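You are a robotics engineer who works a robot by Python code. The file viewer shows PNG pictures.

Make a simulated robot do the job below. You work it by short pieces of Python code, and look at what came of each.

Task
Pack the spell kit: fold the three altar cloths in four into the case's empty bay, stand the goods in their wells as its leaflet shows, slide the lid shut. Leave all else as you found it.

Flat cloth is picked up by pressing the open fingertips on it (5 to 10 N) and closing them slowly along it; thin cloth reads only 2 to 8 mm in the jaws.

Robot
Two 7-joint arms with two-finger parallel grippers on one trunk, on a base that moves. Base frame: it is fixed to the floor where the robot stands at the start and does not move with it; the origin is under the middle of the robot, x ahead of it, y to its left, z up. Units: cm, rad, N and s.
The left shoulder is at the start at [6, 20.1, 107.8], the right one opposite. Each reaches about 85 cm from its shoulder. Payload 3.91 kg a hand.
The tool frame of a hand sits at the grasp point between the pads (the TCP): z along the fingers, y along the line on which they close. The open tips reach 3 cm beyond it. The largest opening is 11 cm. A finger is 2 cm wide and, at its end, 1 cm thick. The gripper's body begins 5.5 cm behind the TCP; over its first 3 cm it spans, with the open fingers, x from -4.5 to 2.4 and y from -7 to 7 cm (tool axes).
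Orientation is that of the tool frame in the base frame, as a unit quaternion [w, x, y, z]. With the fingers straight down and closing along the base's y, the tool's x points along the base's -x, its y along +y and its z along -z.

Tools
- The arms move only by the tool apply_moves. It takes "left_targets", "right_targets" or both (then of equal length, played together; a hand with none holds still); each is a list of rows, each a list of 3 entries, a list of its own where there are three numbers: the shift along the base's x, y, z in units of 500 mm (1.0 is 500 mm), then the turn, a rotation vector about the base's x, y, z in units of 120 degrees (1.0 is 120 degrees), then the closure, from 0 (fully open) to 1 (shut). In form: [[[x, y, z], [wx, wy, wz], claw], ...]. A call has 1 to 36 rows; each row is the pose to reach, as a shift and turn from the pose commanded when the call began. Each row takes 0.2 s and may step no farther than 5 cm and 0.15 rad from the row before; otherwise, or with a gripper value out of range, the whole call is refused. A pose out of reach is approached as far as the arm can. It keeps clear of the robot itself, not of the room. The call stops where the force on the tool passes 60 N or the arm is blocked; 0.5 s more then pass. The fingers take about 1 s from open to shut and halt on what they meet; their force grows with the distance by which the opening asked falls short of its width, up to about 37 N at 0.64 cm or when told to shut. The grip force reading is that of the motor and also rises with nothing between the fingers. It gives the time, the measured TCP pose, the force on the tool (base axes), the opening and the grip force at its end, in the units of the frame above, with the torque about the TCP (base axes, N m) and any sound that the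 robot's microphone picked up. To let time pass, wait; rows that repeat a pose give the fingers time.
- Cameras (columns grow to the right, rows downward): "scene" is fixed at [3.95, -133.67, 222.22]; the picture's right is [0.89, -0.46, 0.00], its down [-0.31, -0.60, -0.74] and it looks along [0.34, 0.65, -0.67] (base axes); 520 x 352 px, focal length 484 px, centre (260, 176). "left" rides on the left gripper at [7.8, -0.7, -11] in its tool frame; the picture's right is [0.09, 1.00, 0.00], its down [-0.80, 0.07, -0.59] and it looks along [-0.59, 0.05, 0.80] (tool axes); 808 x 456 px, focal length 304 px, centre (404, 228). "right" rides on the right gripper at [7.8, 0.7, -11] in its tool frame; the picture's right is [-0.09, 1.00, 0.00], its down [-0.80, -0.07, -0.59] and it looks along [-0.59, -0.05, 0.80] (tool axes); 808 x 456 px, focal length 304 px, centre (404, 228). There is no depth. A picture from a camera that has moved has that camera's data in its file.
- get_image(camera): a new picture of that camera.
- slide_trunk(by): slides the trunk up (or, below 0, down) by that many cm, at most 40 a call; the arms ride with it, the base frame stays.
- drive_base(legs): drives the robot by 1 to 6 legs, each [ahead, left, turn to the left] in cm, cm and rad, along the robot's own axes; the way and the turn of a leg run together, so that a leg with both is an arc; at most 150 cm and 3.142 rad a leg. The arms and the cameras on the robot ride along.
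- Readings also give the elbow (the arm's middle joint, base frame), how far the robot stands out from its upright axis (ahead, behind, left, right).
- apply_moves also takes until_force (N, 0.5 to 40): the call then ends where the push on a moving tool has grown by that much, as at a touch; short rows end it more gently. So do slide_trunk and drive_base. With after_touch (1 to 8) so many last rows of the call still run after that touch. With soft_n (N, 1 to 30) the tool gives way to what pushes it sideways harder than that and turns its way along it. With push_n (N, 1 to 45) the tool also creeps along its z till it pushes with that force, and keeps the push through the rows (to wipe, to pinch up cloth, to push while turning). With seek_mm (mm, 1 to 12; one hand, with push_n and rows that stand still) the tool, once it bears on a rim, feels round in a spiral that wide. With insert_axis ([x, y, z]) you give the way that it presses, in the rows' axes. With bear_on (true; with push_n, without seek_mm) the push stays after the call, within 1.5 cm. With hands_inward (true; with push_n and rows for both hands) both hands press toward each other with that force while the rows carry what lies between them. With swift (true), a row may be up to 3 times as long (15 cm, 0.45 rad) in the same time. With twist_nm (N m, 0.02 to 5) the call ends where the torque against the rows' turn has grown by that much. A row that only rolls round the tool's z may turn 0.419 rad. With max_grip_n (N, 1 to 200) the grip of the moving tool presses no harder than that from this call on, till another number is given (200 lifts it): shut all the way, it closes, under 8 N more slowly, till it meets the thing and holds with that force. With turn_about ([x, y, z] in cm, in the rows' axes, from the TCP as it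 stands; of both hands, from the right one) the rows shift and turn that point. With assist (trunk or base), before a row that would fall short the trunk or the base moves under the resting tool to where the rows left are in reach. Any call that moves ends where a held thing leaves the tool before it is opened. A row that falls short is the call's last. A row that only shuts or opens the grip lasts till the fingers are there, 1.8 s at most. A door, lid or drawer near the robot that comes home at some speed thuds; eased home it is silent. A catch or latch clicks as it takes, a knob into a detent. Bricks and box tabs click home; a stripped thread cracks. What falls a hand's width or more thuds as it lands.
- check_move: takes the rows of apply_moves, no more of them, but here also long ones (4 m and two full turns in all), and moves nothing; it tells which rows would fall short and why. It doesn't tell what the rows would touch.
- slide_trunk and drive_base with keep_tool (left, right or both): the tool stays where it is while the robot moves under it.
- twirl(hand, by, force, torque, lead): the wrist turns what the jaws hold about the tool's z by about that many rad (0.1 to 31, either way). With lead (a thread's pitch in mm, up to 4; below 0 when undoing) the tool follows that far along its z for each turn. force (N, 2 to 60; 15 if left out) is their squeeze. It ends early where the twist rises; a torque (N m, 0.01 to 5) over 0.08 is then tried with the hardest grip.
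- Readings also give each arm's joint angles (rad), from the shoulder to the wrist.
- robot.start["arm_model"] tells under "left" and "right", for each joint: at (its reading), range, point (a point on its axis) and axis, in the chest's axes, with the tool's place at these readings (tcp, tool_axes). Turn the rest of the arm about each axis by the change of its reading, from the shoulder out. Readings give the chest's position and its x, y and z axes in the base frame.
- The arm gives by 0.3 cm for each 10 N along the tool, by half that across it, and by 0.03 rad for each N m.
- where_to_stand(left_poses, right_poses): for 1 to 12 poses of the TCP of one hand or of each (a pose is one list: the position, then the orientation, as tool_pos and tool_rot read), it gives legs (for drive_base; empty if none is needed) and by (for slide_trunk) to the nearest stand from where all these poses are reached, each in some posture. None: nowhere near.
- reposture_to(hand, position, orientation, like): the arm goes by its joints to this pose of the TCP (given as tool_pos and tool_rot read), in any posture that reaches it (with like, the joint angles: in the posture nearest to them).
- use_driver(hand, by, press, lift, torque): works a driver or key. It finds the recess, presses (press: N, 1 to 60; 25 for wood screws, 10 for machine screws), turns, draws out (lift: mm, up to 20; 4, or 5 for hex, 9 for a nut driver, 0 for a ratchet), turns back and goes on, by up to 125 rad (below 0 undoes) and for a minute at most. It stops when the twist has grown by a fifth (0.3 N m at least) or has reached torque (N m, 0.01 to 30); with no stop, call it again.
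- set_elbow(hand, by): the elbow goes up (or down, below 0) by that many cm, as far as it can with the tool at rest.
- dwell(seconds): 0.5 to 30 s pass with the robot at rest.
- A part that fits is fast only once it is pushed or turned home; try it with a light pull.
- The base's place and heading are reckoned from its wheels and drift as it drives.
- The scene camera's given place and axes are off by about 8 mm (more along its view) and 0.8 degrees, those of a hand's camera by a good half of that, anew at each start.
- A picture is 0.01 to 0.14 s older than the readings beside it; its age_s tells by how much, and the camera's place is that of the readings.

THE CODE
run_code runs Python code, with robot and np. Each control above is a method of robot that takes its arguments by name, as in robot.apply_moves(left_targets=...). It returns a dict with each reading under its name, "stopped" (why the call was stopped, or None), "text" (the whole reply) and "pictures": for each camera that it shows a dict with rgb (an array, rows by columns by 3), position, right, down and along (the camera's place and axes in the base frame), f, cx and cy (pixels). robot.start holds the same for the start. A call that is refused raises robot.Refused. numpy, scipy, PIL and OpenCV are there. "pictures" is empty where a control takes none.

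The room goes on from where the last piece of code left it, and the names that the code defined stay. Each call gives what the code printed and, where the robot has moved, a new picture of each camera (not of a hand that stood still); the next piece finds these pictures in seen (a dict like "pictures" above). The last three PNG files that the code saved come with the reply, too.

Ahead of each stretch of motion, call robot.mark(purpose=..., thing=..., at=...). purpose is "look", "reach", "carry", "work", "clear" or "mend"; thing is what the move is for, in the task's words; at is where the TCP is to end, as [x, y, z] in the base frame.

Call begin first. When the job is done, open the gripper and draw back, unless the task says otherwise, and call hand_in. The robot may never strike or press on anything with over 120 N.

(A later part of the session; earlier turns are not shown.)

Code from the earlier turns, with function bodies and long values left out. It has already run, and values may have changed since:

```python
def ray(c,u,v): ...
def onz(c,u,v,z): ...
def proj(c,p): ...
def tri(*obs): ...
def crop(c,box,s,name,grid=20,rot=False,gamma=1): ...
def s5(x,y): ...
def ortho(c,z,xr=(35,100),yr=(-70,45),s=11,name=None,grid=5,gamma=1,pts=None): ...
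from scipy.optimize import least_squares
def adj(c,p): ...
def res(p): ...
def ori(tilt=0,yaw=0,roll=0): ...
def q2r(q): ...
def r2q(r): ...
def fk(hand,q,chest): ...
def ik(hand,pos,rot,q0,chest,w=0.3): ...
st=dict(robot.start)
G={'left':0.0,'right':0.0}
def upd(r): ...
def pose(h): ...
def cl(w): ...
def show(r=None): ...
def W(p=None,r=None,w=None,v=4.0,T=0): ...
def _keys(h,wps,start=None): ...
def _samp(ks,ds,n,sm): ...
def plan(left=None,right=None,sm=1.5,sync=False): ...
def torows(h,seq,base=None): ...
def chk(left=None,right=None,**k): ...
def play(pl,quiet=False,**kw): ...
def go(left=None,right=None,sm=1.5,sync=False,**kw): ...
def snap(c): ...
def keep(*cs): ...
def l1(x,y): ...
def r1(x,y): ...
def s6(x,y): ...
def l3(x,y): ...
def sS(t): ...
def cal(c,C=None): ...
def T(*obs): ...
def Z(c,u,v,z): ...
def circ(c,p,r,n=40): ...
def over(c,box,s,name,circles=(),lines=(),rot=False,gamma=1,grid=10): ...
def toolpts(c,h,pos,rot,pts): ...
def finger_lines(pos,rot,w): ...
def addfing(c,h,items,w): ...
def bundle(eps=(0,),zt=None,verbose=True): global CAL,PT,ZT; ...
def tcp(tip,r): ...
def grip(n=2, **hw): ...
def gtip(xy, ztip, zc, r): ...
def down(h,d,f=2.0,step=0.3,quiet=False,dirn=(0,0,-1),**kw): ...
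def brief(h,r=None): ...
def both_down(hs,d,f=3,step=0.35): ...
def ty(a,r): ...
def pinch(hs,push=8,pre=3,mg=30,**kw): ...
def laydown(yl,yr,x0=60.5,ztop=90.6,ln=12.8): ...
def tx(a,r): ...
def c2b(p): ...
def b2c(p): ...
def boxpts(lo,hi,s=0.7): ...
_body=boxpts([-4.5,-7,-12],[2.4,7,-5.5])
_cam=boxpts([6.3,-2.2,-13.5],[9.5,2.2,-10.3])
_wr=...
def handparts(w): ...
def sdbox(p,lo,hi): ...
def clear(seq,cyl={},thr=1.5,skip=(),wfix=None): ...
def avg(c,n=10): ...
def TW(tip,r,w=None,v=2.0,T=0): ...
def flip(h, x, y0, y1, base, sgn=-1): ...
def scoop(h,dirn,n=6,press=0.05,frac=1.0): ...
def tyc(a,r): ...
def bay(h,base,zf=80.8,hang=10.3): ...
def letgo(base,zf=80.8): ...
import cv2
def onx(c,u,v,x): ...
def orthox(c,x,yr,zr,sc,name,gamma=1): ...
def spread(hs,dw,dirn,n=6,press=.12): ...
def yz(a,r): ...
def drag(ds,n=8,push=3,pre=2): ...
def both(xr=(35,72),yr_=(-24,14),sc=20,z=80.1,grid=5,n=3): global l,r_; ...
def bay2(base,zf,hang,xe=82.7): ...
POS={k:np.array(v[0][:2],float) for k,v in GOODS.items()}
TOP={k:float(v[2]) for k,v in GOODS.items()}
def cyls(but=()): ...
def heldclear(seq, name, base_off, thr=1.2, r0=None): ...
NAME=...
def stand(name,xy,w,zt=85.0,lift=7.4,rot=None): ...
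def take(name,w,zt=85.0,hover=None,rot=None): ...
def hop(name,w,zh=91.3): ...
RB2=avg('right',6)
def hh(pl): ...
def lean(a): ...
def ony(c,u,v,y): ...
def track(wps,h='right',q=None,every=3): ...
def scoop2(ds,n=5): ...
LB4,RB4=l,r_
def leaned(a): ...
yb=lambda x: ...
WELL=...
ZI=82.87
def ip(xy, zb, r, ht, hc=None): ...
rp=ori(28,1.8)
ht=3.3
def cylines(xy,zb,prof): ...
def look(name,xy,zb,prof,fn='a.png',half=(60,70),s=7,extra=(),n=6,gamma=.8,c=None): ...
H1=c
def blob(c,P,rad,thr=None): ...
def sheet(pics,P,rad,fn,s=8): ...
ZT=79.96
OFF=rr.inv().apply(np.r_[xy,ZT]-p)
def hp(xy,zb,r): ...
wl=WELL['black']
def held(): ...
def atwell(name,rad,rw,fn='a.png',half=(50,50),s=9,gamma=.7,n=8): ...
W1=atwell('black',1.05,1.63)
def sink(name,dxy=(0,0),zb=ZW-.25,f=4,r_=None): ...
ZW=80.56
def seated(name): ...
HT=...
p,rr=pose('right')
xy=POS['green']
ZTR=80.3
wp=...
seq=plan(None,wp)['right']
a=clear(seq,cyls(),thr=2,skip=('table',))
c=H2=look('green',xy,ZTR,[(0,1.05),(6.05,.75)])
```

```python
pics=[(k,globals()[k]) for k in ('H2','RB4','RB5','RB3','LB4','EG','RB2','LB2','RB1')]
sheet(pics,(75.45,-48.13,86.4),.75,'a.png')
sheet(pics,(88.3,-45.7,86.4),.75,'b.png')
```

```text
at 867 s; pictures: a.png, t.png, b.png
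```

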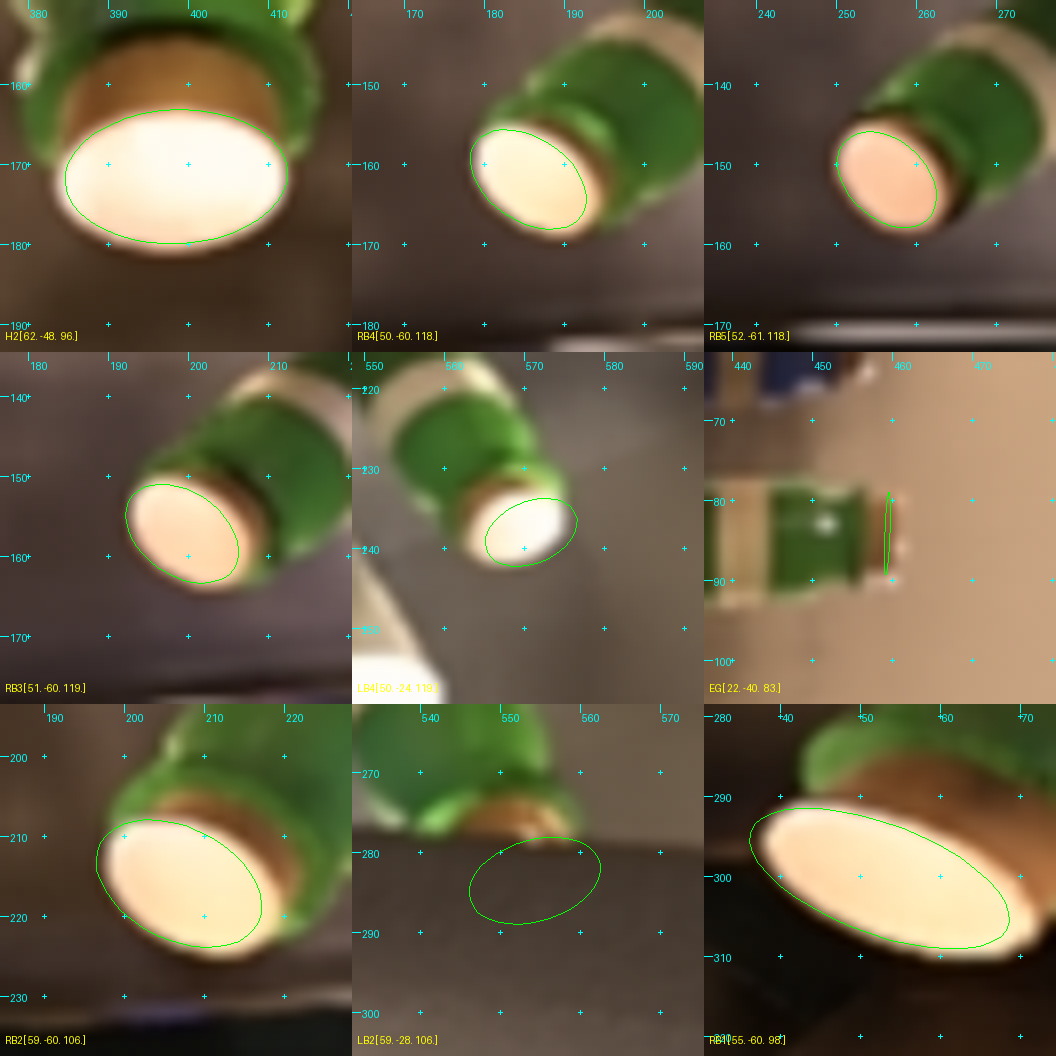

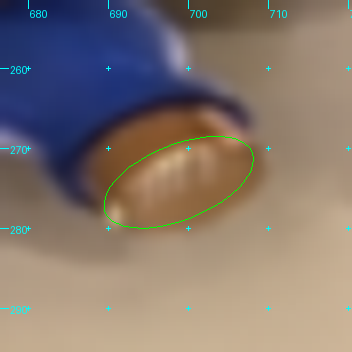

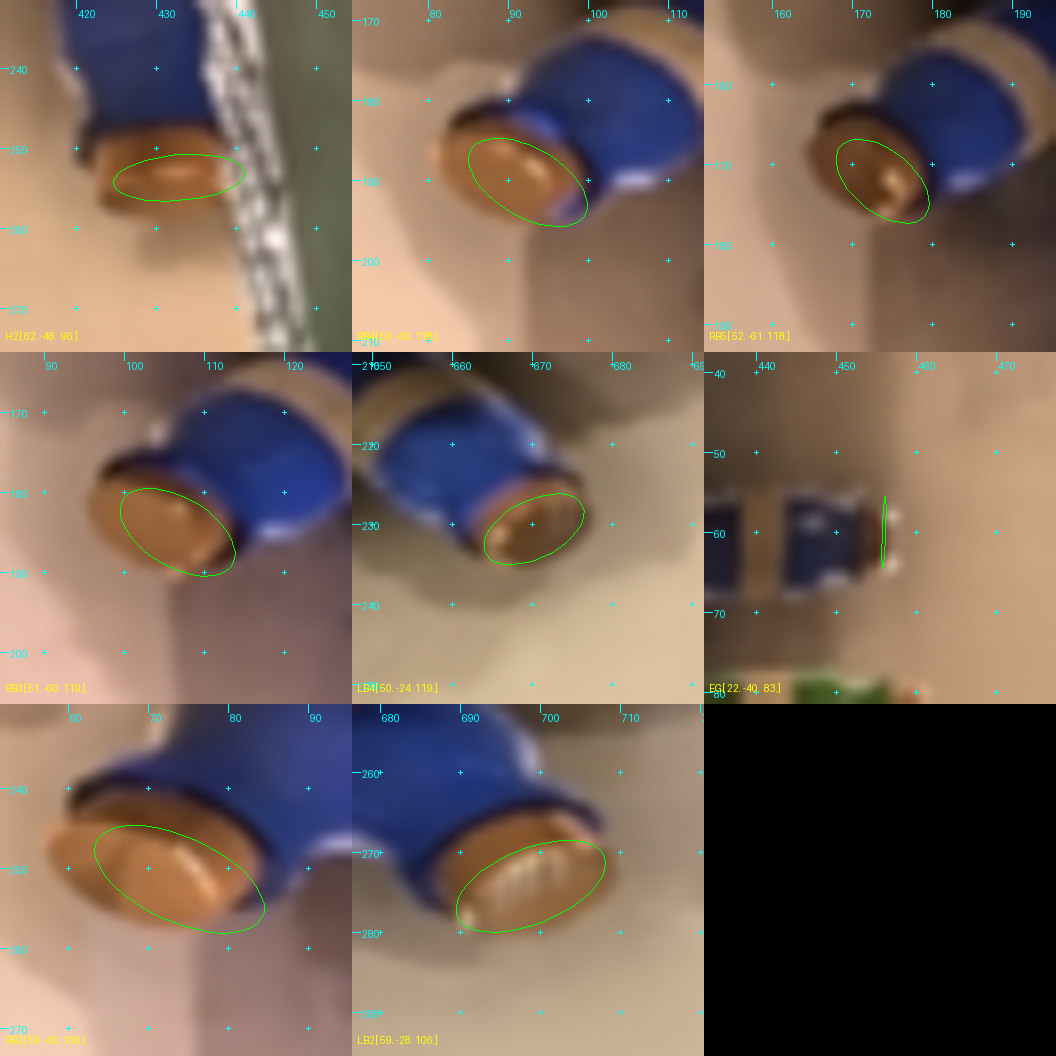

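```python
def grab(name,xy,zb,r,ht,g=15,hc=None,v=1.5):
    global OFF,R0H
    POS[name]=np.array(xy); rr=go(None,[W(ip(xy,zb,r,ht,hc),r,v=v)],quiet=True,sm=1.2); brief('right'); assert not rr['stopped']
    grip(n=1,right=0,max_grip_n=g,quiet=True); brief('right')
    p,R0H=pose('right'); OFF=R0H.inv().apply(np.r_[xy,zb]-p); print('off',OFF.round(2)); OFF[1]=-.04
def carry(name,wp,thr=.7,run=True):
    seq=plan(None,wp)['right']; a=clear(seq,cyls((name,)),thr=2,skip=('table',),wfix=st['right_width']); t=TOP[name]; TOP[name]=79.9+HT[name]; b=heldclear(seq,name,OFF,thr=2,r0=R0H); TOP[name]=t; print(len(seq),a,b)
    if not run: return
    assert all(v[0]>thr or v[1]<2 for v in list(a.values())+list(b.values()))
    robot.mark(purpose='carry',thing=NAME[name],at=list(hp(WELL[name],ZW,R0H)))
    r=go(None,wp,quiet=True); brief('right'); assert not r['stopped']
xy=(75.35,-48.14); grab('green',xy,80.45,rp,ht); wl=WELL['green']
wp=[W(hp(xy,84,rp),rp,v=1.6),W(hp((75.4,-46.5),89.0,rp),rp,v=2.2),W(hp((76,-41.5),89.7,rp),rp,v=2.2),W(hp((76.8,-36.5),89.3,rp),rp,v=2.2),W(hp((79.8,-31.5),85,rp),rp,v=2.2),W(hp(wl,83.7,rp),rp,v=1.8),W(hp(wl,83.3,rp),rp,v=.6)]
carry('green',wp); W2=atwell('green',1.05,1.63)
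```

```text
right t 867.8 [ 74.24 -48.13  86.31] F [0.0, 0.0, -0.1] w 3.38 gf 0.1 | None
right t 869.0 [ 74.28 -48.21  86.35] F [0.1, 0.1, 0.0] w 2.08 gf 14.6 | None
off [1.8  0.04 5.72]
18 {('wrist', 'shelf'): (1.99, 10), ('fing', 'black'): (0.72, 17), ('body', 'sill'): (1.25, 16), ('fing', 'back'): (1.1, 17)} {'rightw': (1.18, 8), 'back': (1.19, 17), 'black': (1.7, 17)}
right t 873.0 [ 83.61 -28.72  89.22] F [0.2, 0.0, -0.3] w 2.08 gf 14.5 | None
base [ 84.74 -28.7   83.33] well [ 84.71 -28.85  82.87]
at 873 s; pictures: scene, right, a.png, raw_a.png
```

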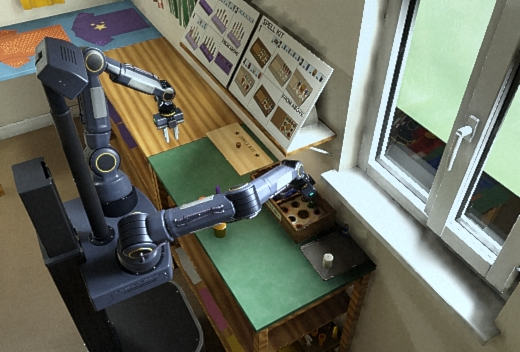

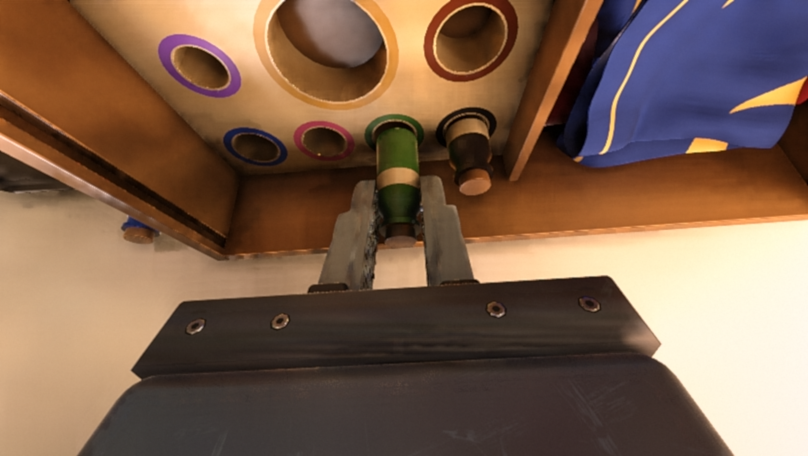

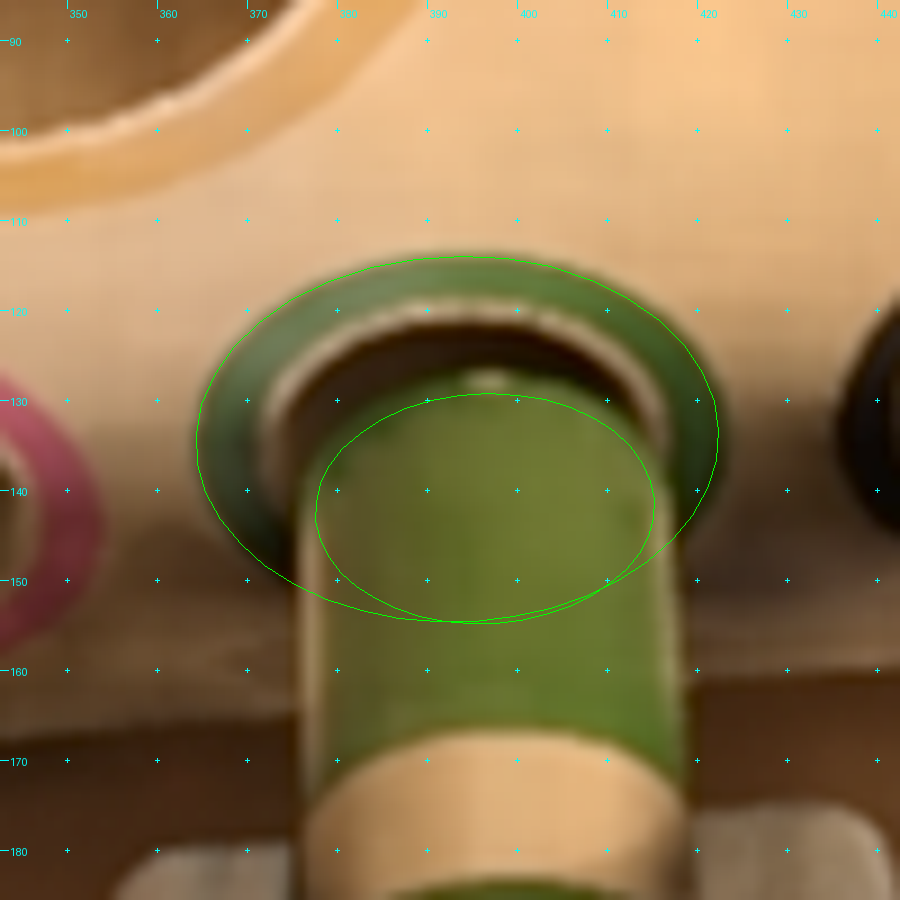

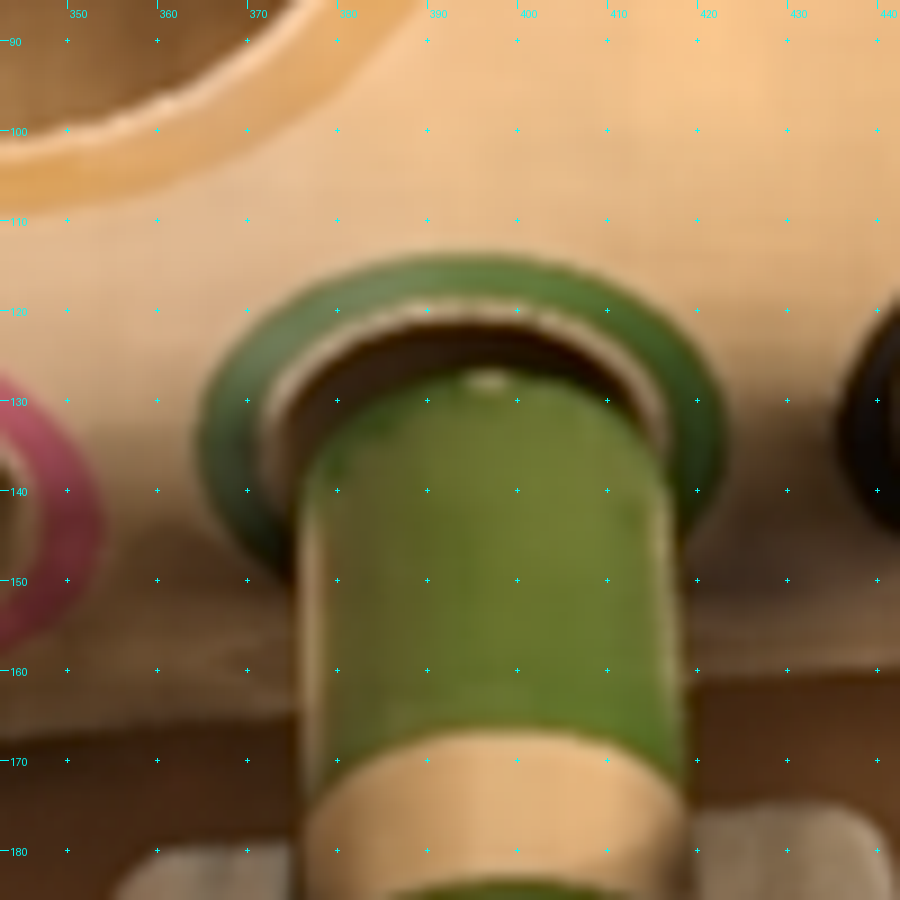

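```python
r=sink('green',(.04,0),r_=rp)
c=avg('right',4); crop(c,(320,110,500,270),5,'a.png',grid=10,gamma=.7)
```

```text
right t 875.6 [ 83.62 -28.88  86.54] F [0.2, 0.3, 0.3] w 2.08 gf 14.4 | stopped in row 9 (right hand): the force on the tool changed by as much as was asked; the commanded pose now lies on the row's line, as far along as the tool got
base [ 84.68 -28.89  80.64]
at 876 s; pictures: scene, right, a.png
```

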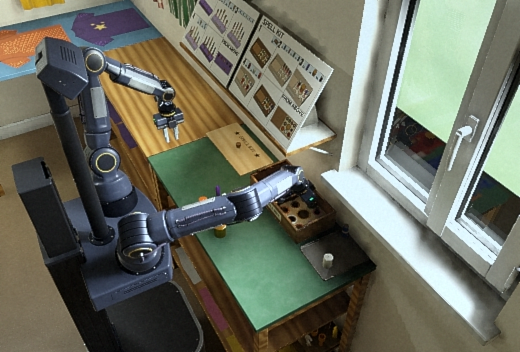

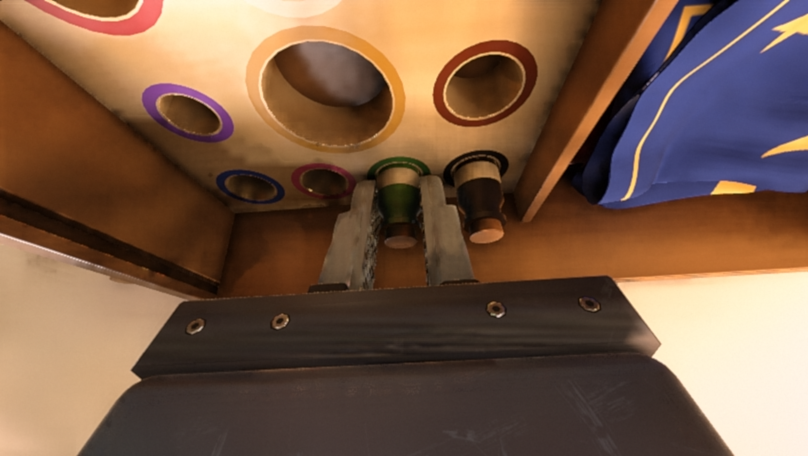

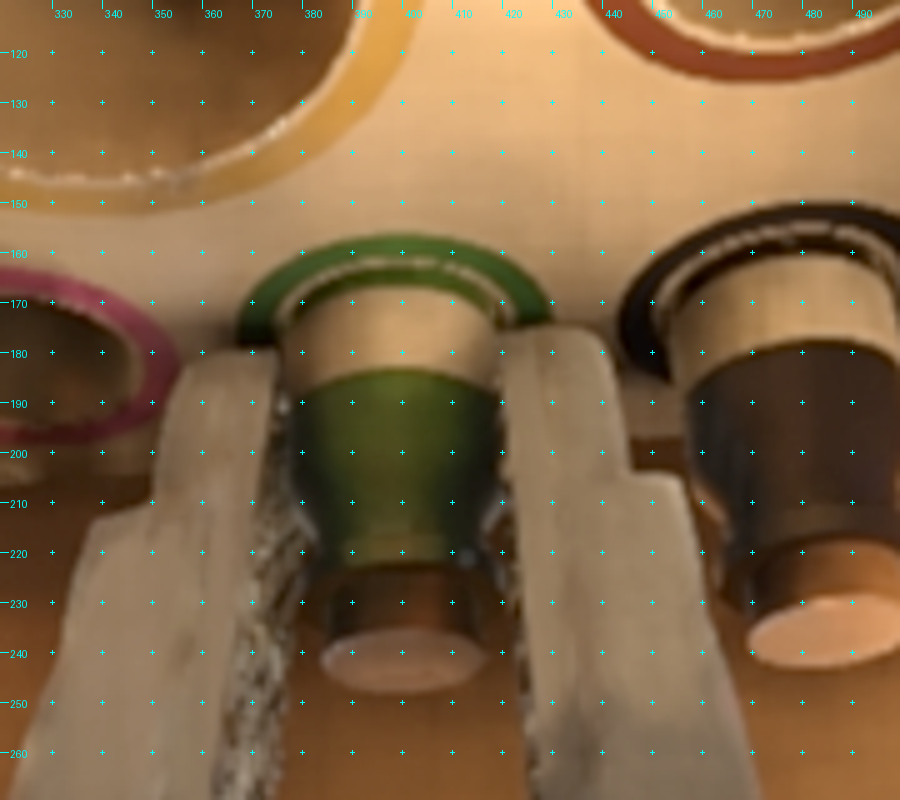

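```python
def letgo(name,w,out,nxt,at,thr=.8):
    seated(name); robot.mark(purpose='clear',thing=NAME[name],at=list(out[1]['p']))
    grip(n=1,right=w,quiet=True); brief('right')
    seq=plan(None,out)['right']; a=clear(seq,cyls(),thr=1.6,skip=('table',)); print(len(seq),a)
    assert all(v[0]>thr for k,v in a.items() if v[1]>3)
    robot.mark(purpose='reach',thing=NAME[nxt],at=list(at))
    r=go(None,out,quiet=True); brief('right'); assert not r['stopped']
def top(c,name,z,rad,guess,thr=None,win=24):
    # centre of the bright top disc, by its outline, laid onto height z
    cc=cal(c); uv=proj(cc,np.array([np.r_[guess,z]]))[0]; u,v=int(uv[0]),int(uv[1])
    sub=cv2.resize(c['rgb'][v-win:v+win,u-win:u+win].astype(np.float32),None,fx=4,fy=4,interpolation=cv2.INTER_CUBIC)
    k=sub[win*4-6:win*4+6,win*4-6:win*4+6].reshape(-1,3).mean(0); m=(np.linalg.norm(sub-k,axis=2)<(thr or 60)).astype(np.uint8)
    n,lab=cv2.connectedComponents(m); m=(lab==lab[win*4,win*4]).astype(np.uint8)
    ct=max(cv2.findContours(m,cv2.RETR_EXTERNAL,cv2.CHAIN_APPROX_NONE)[0],key=len)[:,0]; px=(ct+.5)/4-.5+[u-win,v-win]
    P=np.array([onz(cc,a,b,z)[:2] for a,b in px]); s_=least_squares(lambda q:np.linalg.norm(P-q[:2],axis=1)-q[2],np.r_[P.mean(0),rad],loss='soft_l1',f_scale=.03)
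    print(name,s_.x.round(2),'res',np.abs(s_.fun).mean().round(3)); return s_.x[:2]
top(H1,'black',86.01,.75,POS['brown']*0+[56,-23]); xy=top(H1,'pink',86.01,.75,POS['pink'])
p,rr=pose('right')
out=[W(p+[-.8,0,1.2],rp,v=1.0),W(p+[-4,0,3.6],rp,v=1.8),TW([73,-26,89.8],rp,3.7,v=3),TW([61,-18.5,90],rp,v=3.4),W(ip(xy,ZT+4.2,rp,ht),rp,v=2)]
letgo('green',2.65,out,'pink',ip(xy,ZT,rp,ht))
H3=avg('right',6); xy=top(H3,'pink',86.01,.75,xy); look('pink',xy,ZT,[(0,1.05),(6.05,.75)],c=H3,s=5);
```

```text
black [ 56.12 -23.04   0.72] res 0.011
pink [ 56.03 -16.63   0.74] res 0.013
right t 877.0 [ 83.66 -28.82  86.56] F [0.0, 0.1, 0.2] w 2.7 gf 0.0 | None
16 {('fing', 'back'): (1.24, 0), ('fing', 'insert'): (0.8, 0), ('fing', 'black'): (0.34, 0), ('fing', 'green'): (0.08, 0), ('fing', 'pink'): (1.41, 15)}
right t 880.6 [ 54.98 -16.73  90.12] F [0.0, -0.1, 0.1] w 3.69 gf 0.0 | None
pink [ 56.04 -16.65   0.72] res 0.008
at 881 s; pictures: scene, right, a.png, raw_a.png
```

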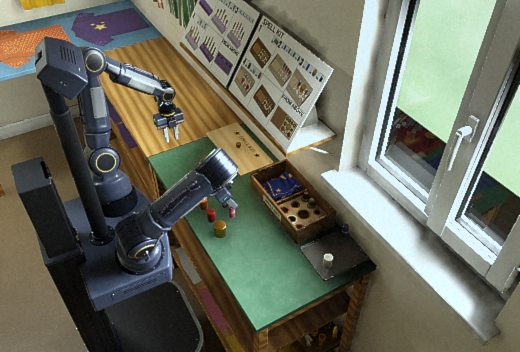

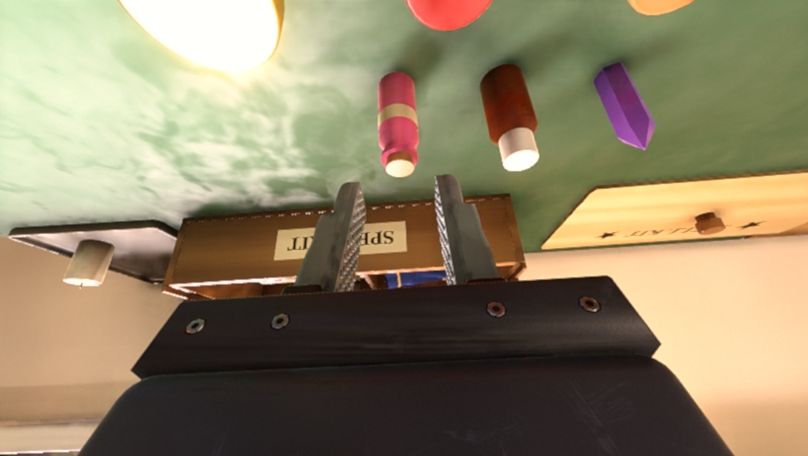

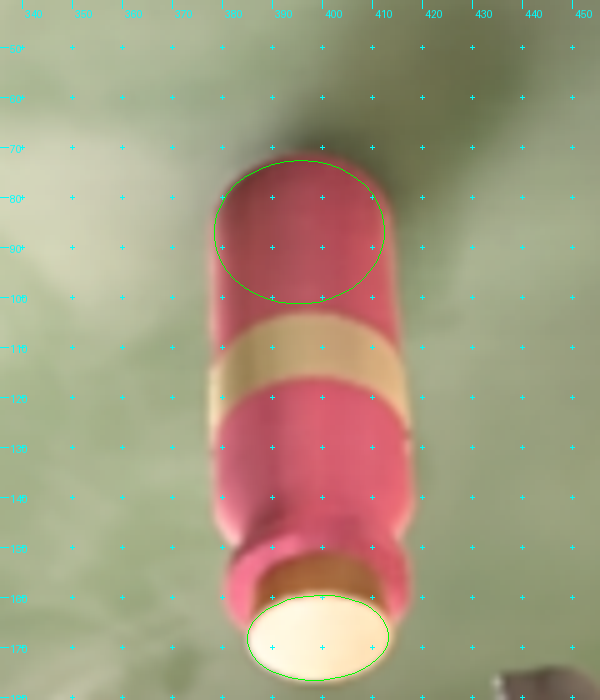

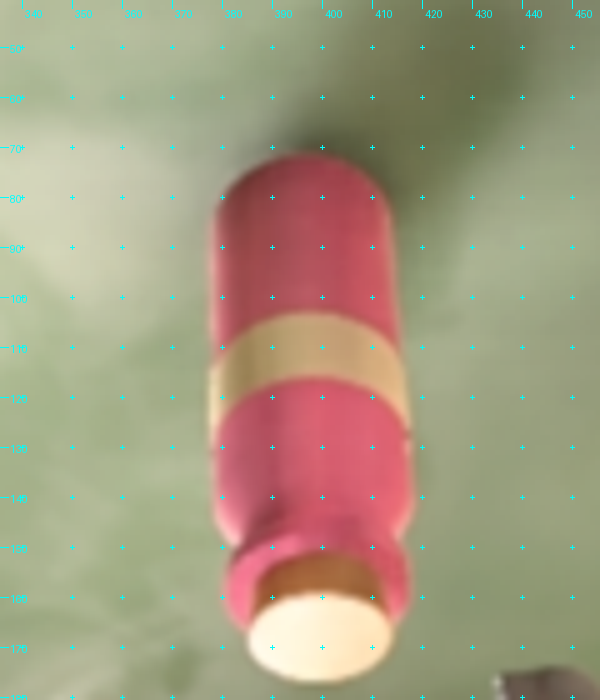

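```python
xy=(55.96,-16.65); grab('pink',xy,ZT,rp,ht); wl=WELL['pink']
wp=[W(hp(xy,ZT+3.5,rp),rp,v=1.6),W(hp((60.5,-20),88.0,rp),rp,v=2.4),W(hp((67,-26),88.7,rp),rp,v=2.8),W(hp((74,-31),88.5,rp),rp,v=2.8),W(hp((79.5,-32.8),84.8,rp),rp,v=2.2),W(hp(wl,83.6,rp),rp,v=1.8),W(hp(wl,83.3,rp),rp,v=.6)]
carry('pink',wp,thr=.6); W3=atwell('pink',1.05,1.63,s=7)
```

```text
right t 882.0 [ 54.98 -16.63  85.89] F [0.1, 0.3, 0.2] w 3.69 gf 0.0 | None
right t 883.7 [ 54.96 -16.65  85.93] F [0.1, 0.3, 0.0] w 2.11 gf 14.1 | None
off [ 1.89 -0.05  5.75]
20 {('fing', 'green'): (0.71, 19), ('fing', 'back'): (1.03, 19), ('body', 'sill'): (1.21, 19)} {'front': (1.34, 10), 'green': (1.69, 18), 'back': (1.19, 19)}
right t 888.0 [ 83.73 -32.85  89.2 ] F [0.0, 0.1, 0.1] w 2.11 gf 14.0 | None
base [ 84.79 -32.88  83.24] well [ 84.84 -32.85  82.87]
at 888 s; pictures: scene, right, a.png, raw_a.png
```

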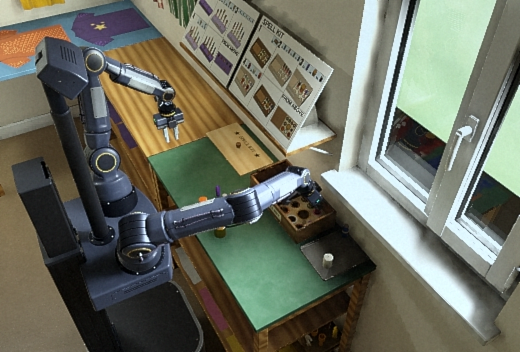

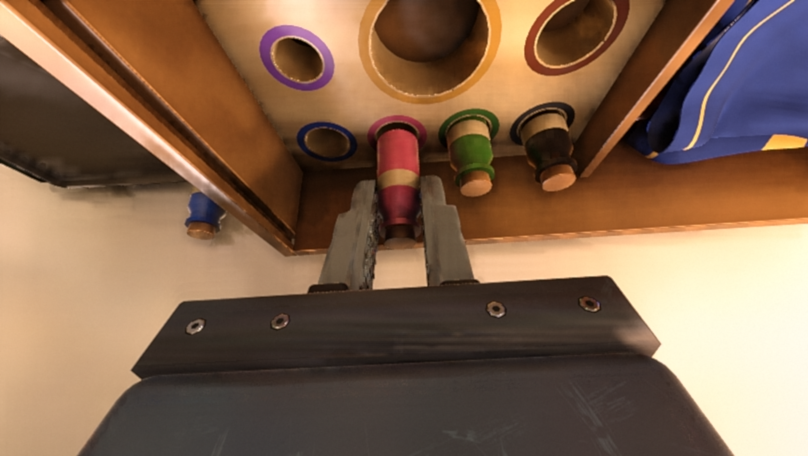

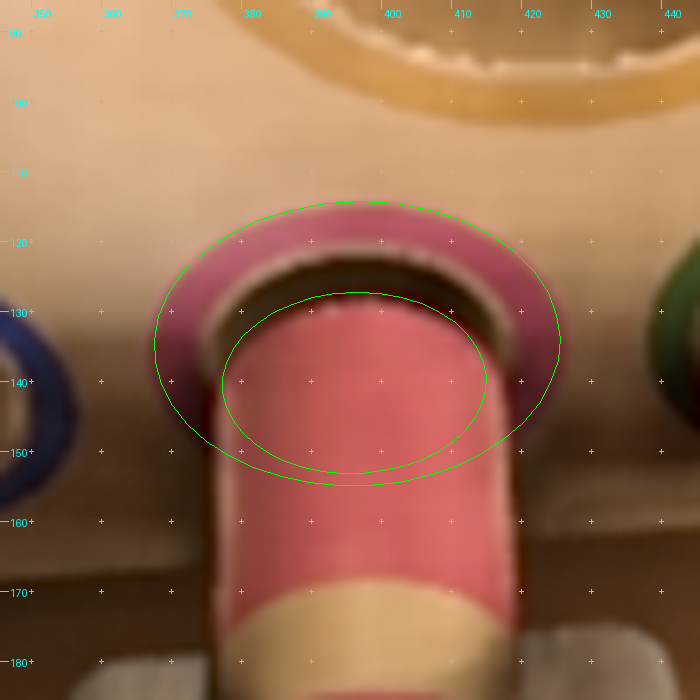

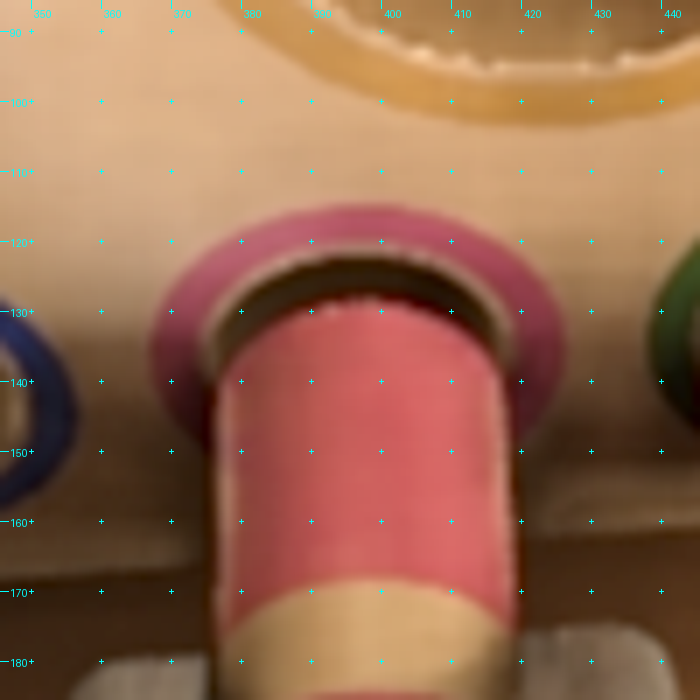

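```python
r=sink('pink',(0,-.02),r_=rp)
c=avg('right',6); W3b=c; crop(c,(160,110,500,300),3.2,'a.png',grid=10,gamma=.7)
pics=[(k,globals()[k]) for k in ('W2','W3','H2','RB4','LB4','RB2')]
sheet(pics,(88.6,-45.85,86.4),.75,'b.png')
```

```text
right t 890.1 [ 83.82 -32.9   86.47] F [-0.4, -0.8, 1.5] w 2.11 gf 13.5 | None
base [ 84.83 -32.91  80.5 ]
at 890 s; pictures: scene, right, a.png, t.png, b.png
```

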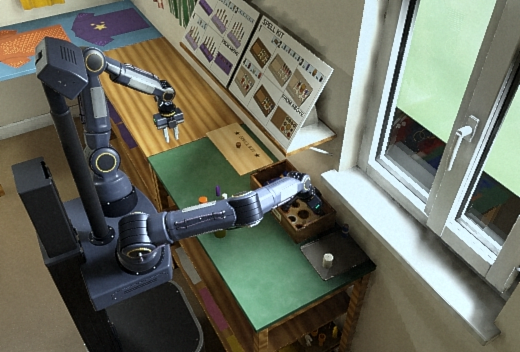

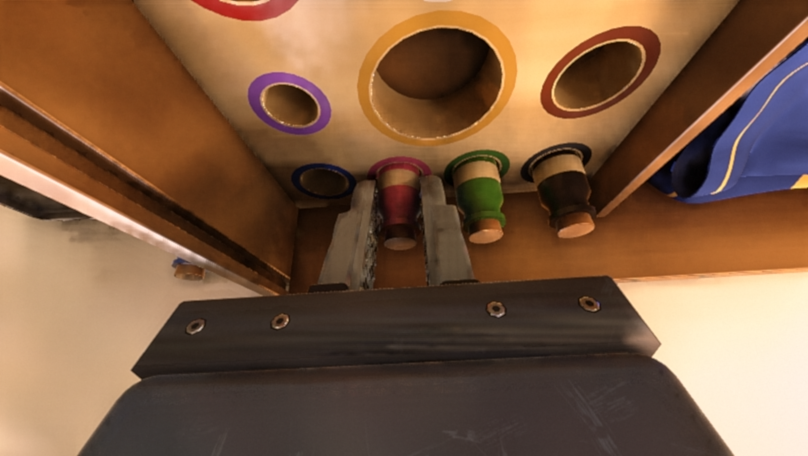

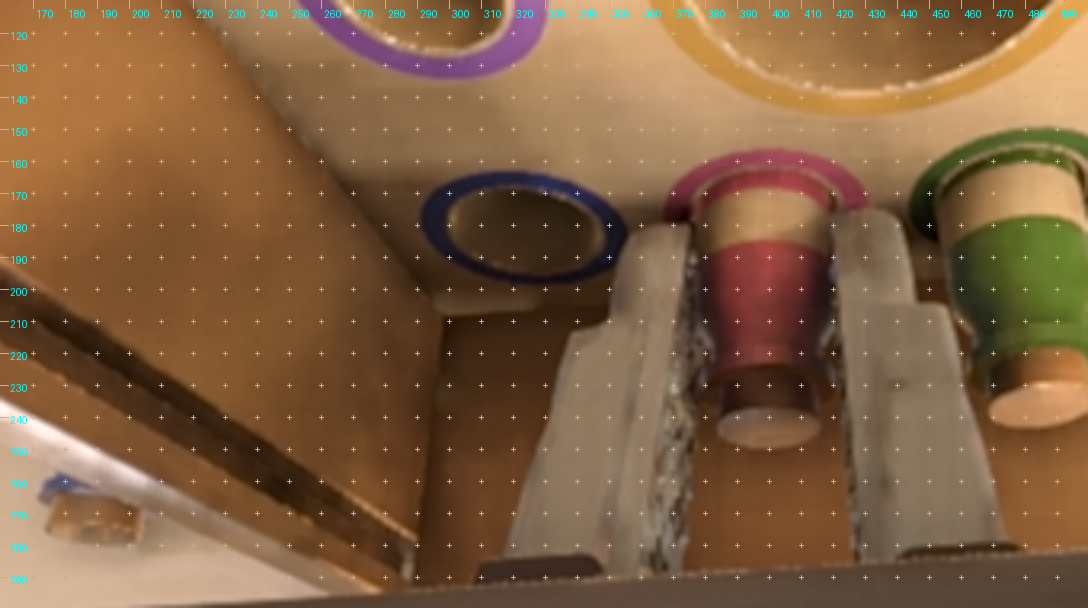

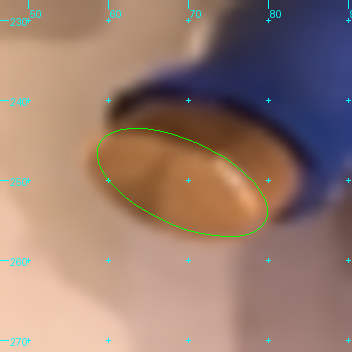

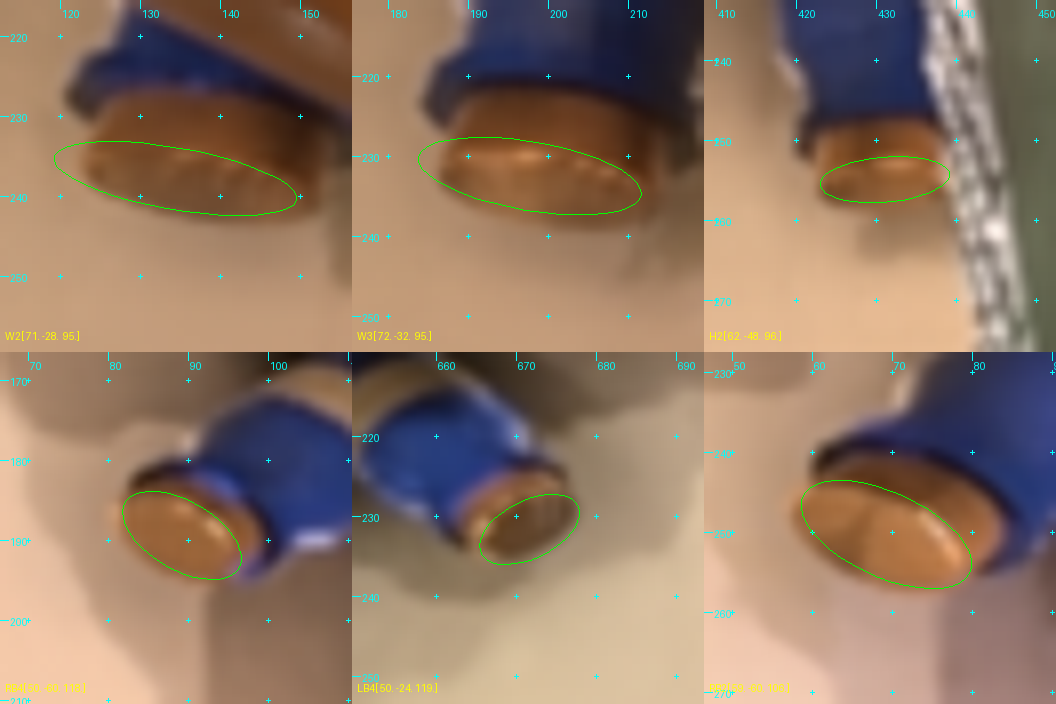

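```python
print(T((W2,138,238),(W3,200.5,233.5),(H2,431,254.8),(RB4,88,189),(LB4,671,231),(RB2,68,250.5)))
p,rr=pose('right'); cc=cal(W3b)
def ontool(u,v,xt):
    o=rr.inv().apply(cc['position']-p); d=rr.inv().apply(cc['right']*(u-cc['cx'])/cc['f']+cc['down']*(v-cc['cy'])/cc['f']+cc['along']); return (o+d*(xt-o[0])/d[0]).round(2)
for uv in [(374,180),(356,183),(350,210),(338,214),(329,250),(318,283),(420,176),(438,178),(445,204),(456,206),(464,245),(473,279)]: print(uv,ontool(*uv,1.0))
crop(W3b,(305,165,485,295),6,'a.png',grid=10,gamma=.6)
prof=[(0,1.06),(2.4,1.06),(3.3,1.06),(4.0,1.06),(4.6,.8),(5.1,.97),(5.4,.97),(6.05,.75)]
look('pink',(55.98,-16.65),ZT,prof,c=H1,s=7,fn='b.png',half=(45,70));
print(_body.min(0),_body.max(0),_cam.min(0),_cam.max(0),_wr.min(0),_wr.max(0))
```

```text
(array([ 88.77, -45.85,  86.32]), [0.03, 0.07, 0.0, 0.05, 0.15, 0.05])
(374, 180) [ 1.   -1.24  3.04]
(356, 183) [ 1.   -2.14  2.87]
(350, 210) [ 1.   -2.09  0.4 ]
(338, 214) [ 1.   -2.58  0.16]
(329, 250) [ 1.   -2.5  -2.22]
(318, 283) [ 1.   -2.54 -3.85]
(420, 176) [1.   1.09 3.08]
(438, 178) [1.   1.96 2.72]
(445, 204) [1.   2.04 0.32]
(456, 206) [1.   2.48 0.11]
(464, 245) [ 1.    2.41 -2.44]
(473, 279) [ 1.    2.43 -4.09]
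[ -4.5  -7.  -12. ] [ 2.4  7.  -5.5] [  6.3  -2.2 -13.5] [  9.5   2.2 -10.3] [ -3.94654343  -3.98555172 -24.49999873] [  4.           3.98661346 -12.5       ]
at 890 s; pictures: a.png, b.png, raw_b.png
```

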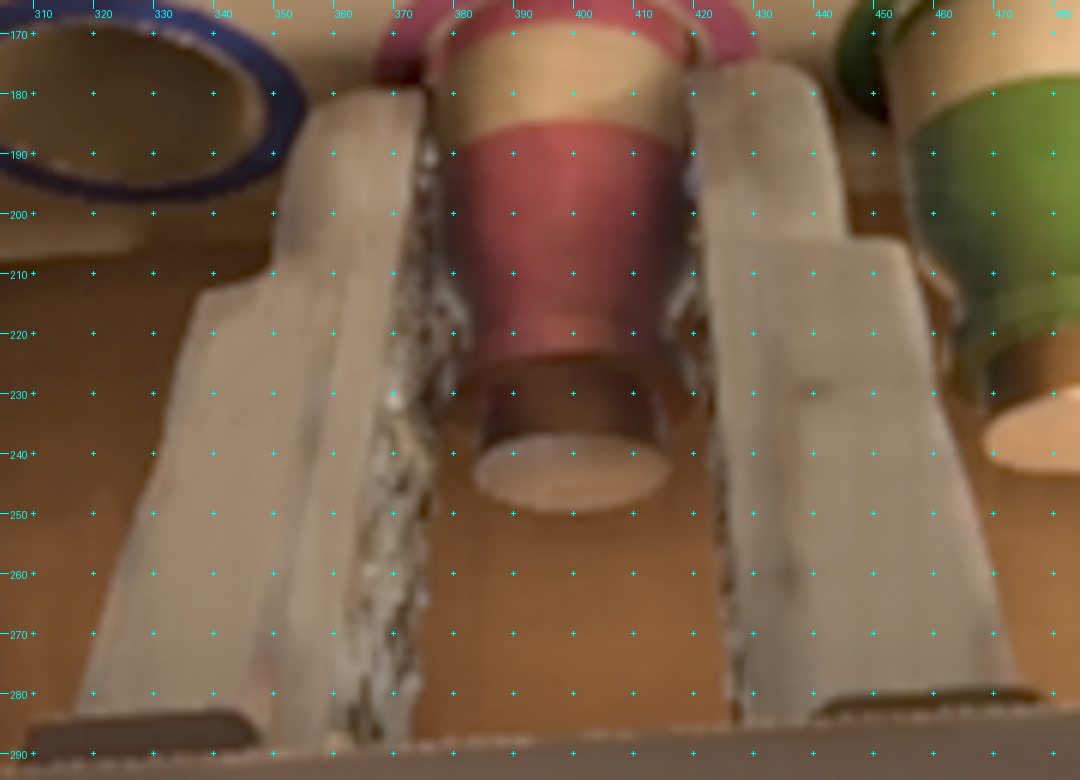

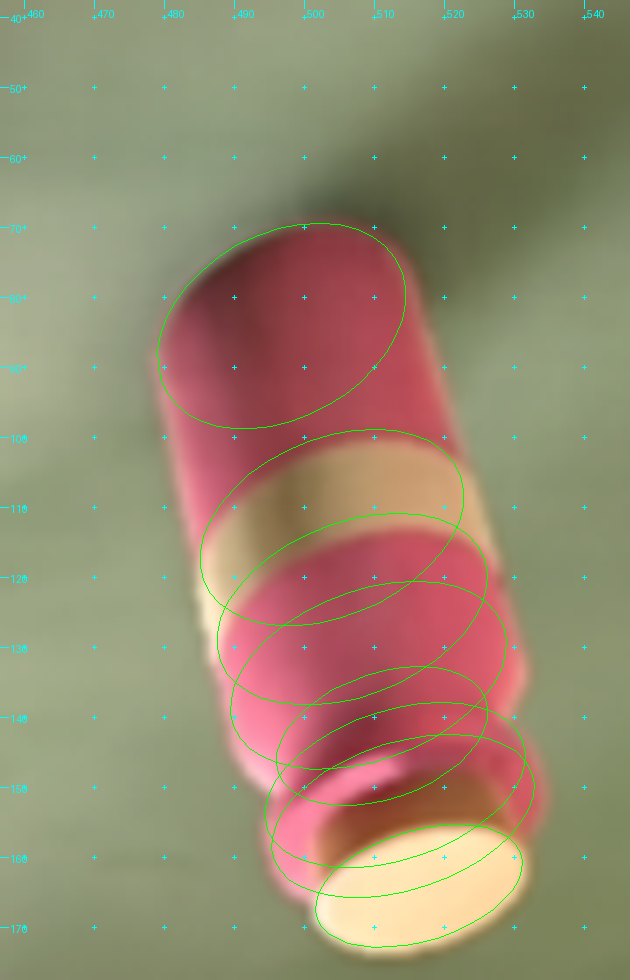

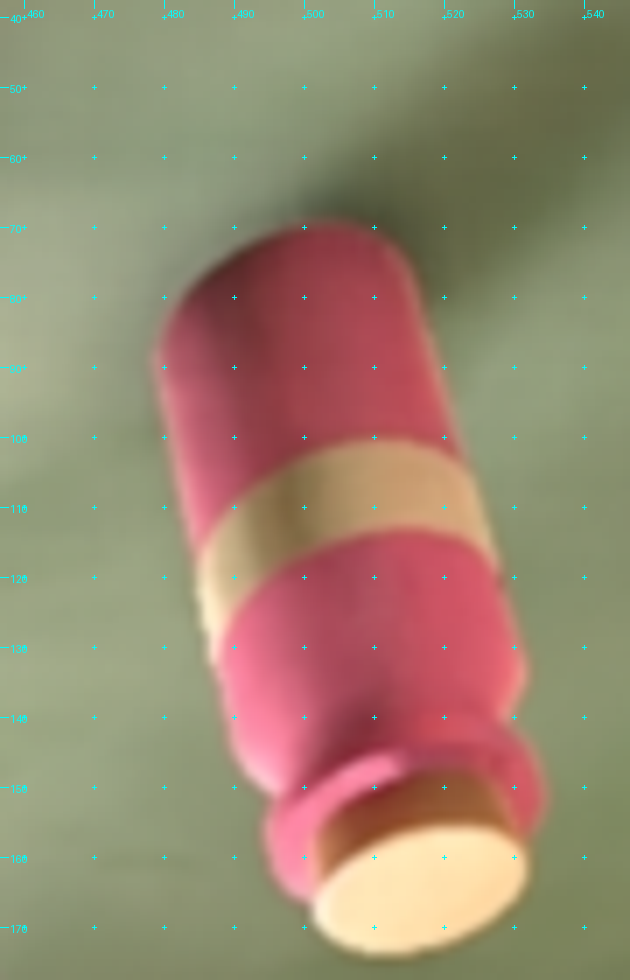

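```python
print(Z(W3b,262,163,ZI),Z(W3b,295,203,ZI),Z(W3b,200,85,ZI),Z(W3b,150,22,ZI))
ortho(cal(H2),79.96,(78,96),(-64,-38),38,'a.png',grid=1,gamma=.6)
ortho(cal(W3),ZI,(76,89),(-42,-28),60,'b.png',grid=1,gamma=.7)
ortho(cal(RB4),79.96,(78,96),(-66,-38),36,'c.png',grid=1,gamma=.7)
```

```text
[ 83.08 -39.31  82.87] [ 86.89 -39.12  82.87] [ 78.72 -39.44  82.87] [ 76.61 -39.5   82.87]
at 890 s; pictures: a.png, b.png, c.png
```

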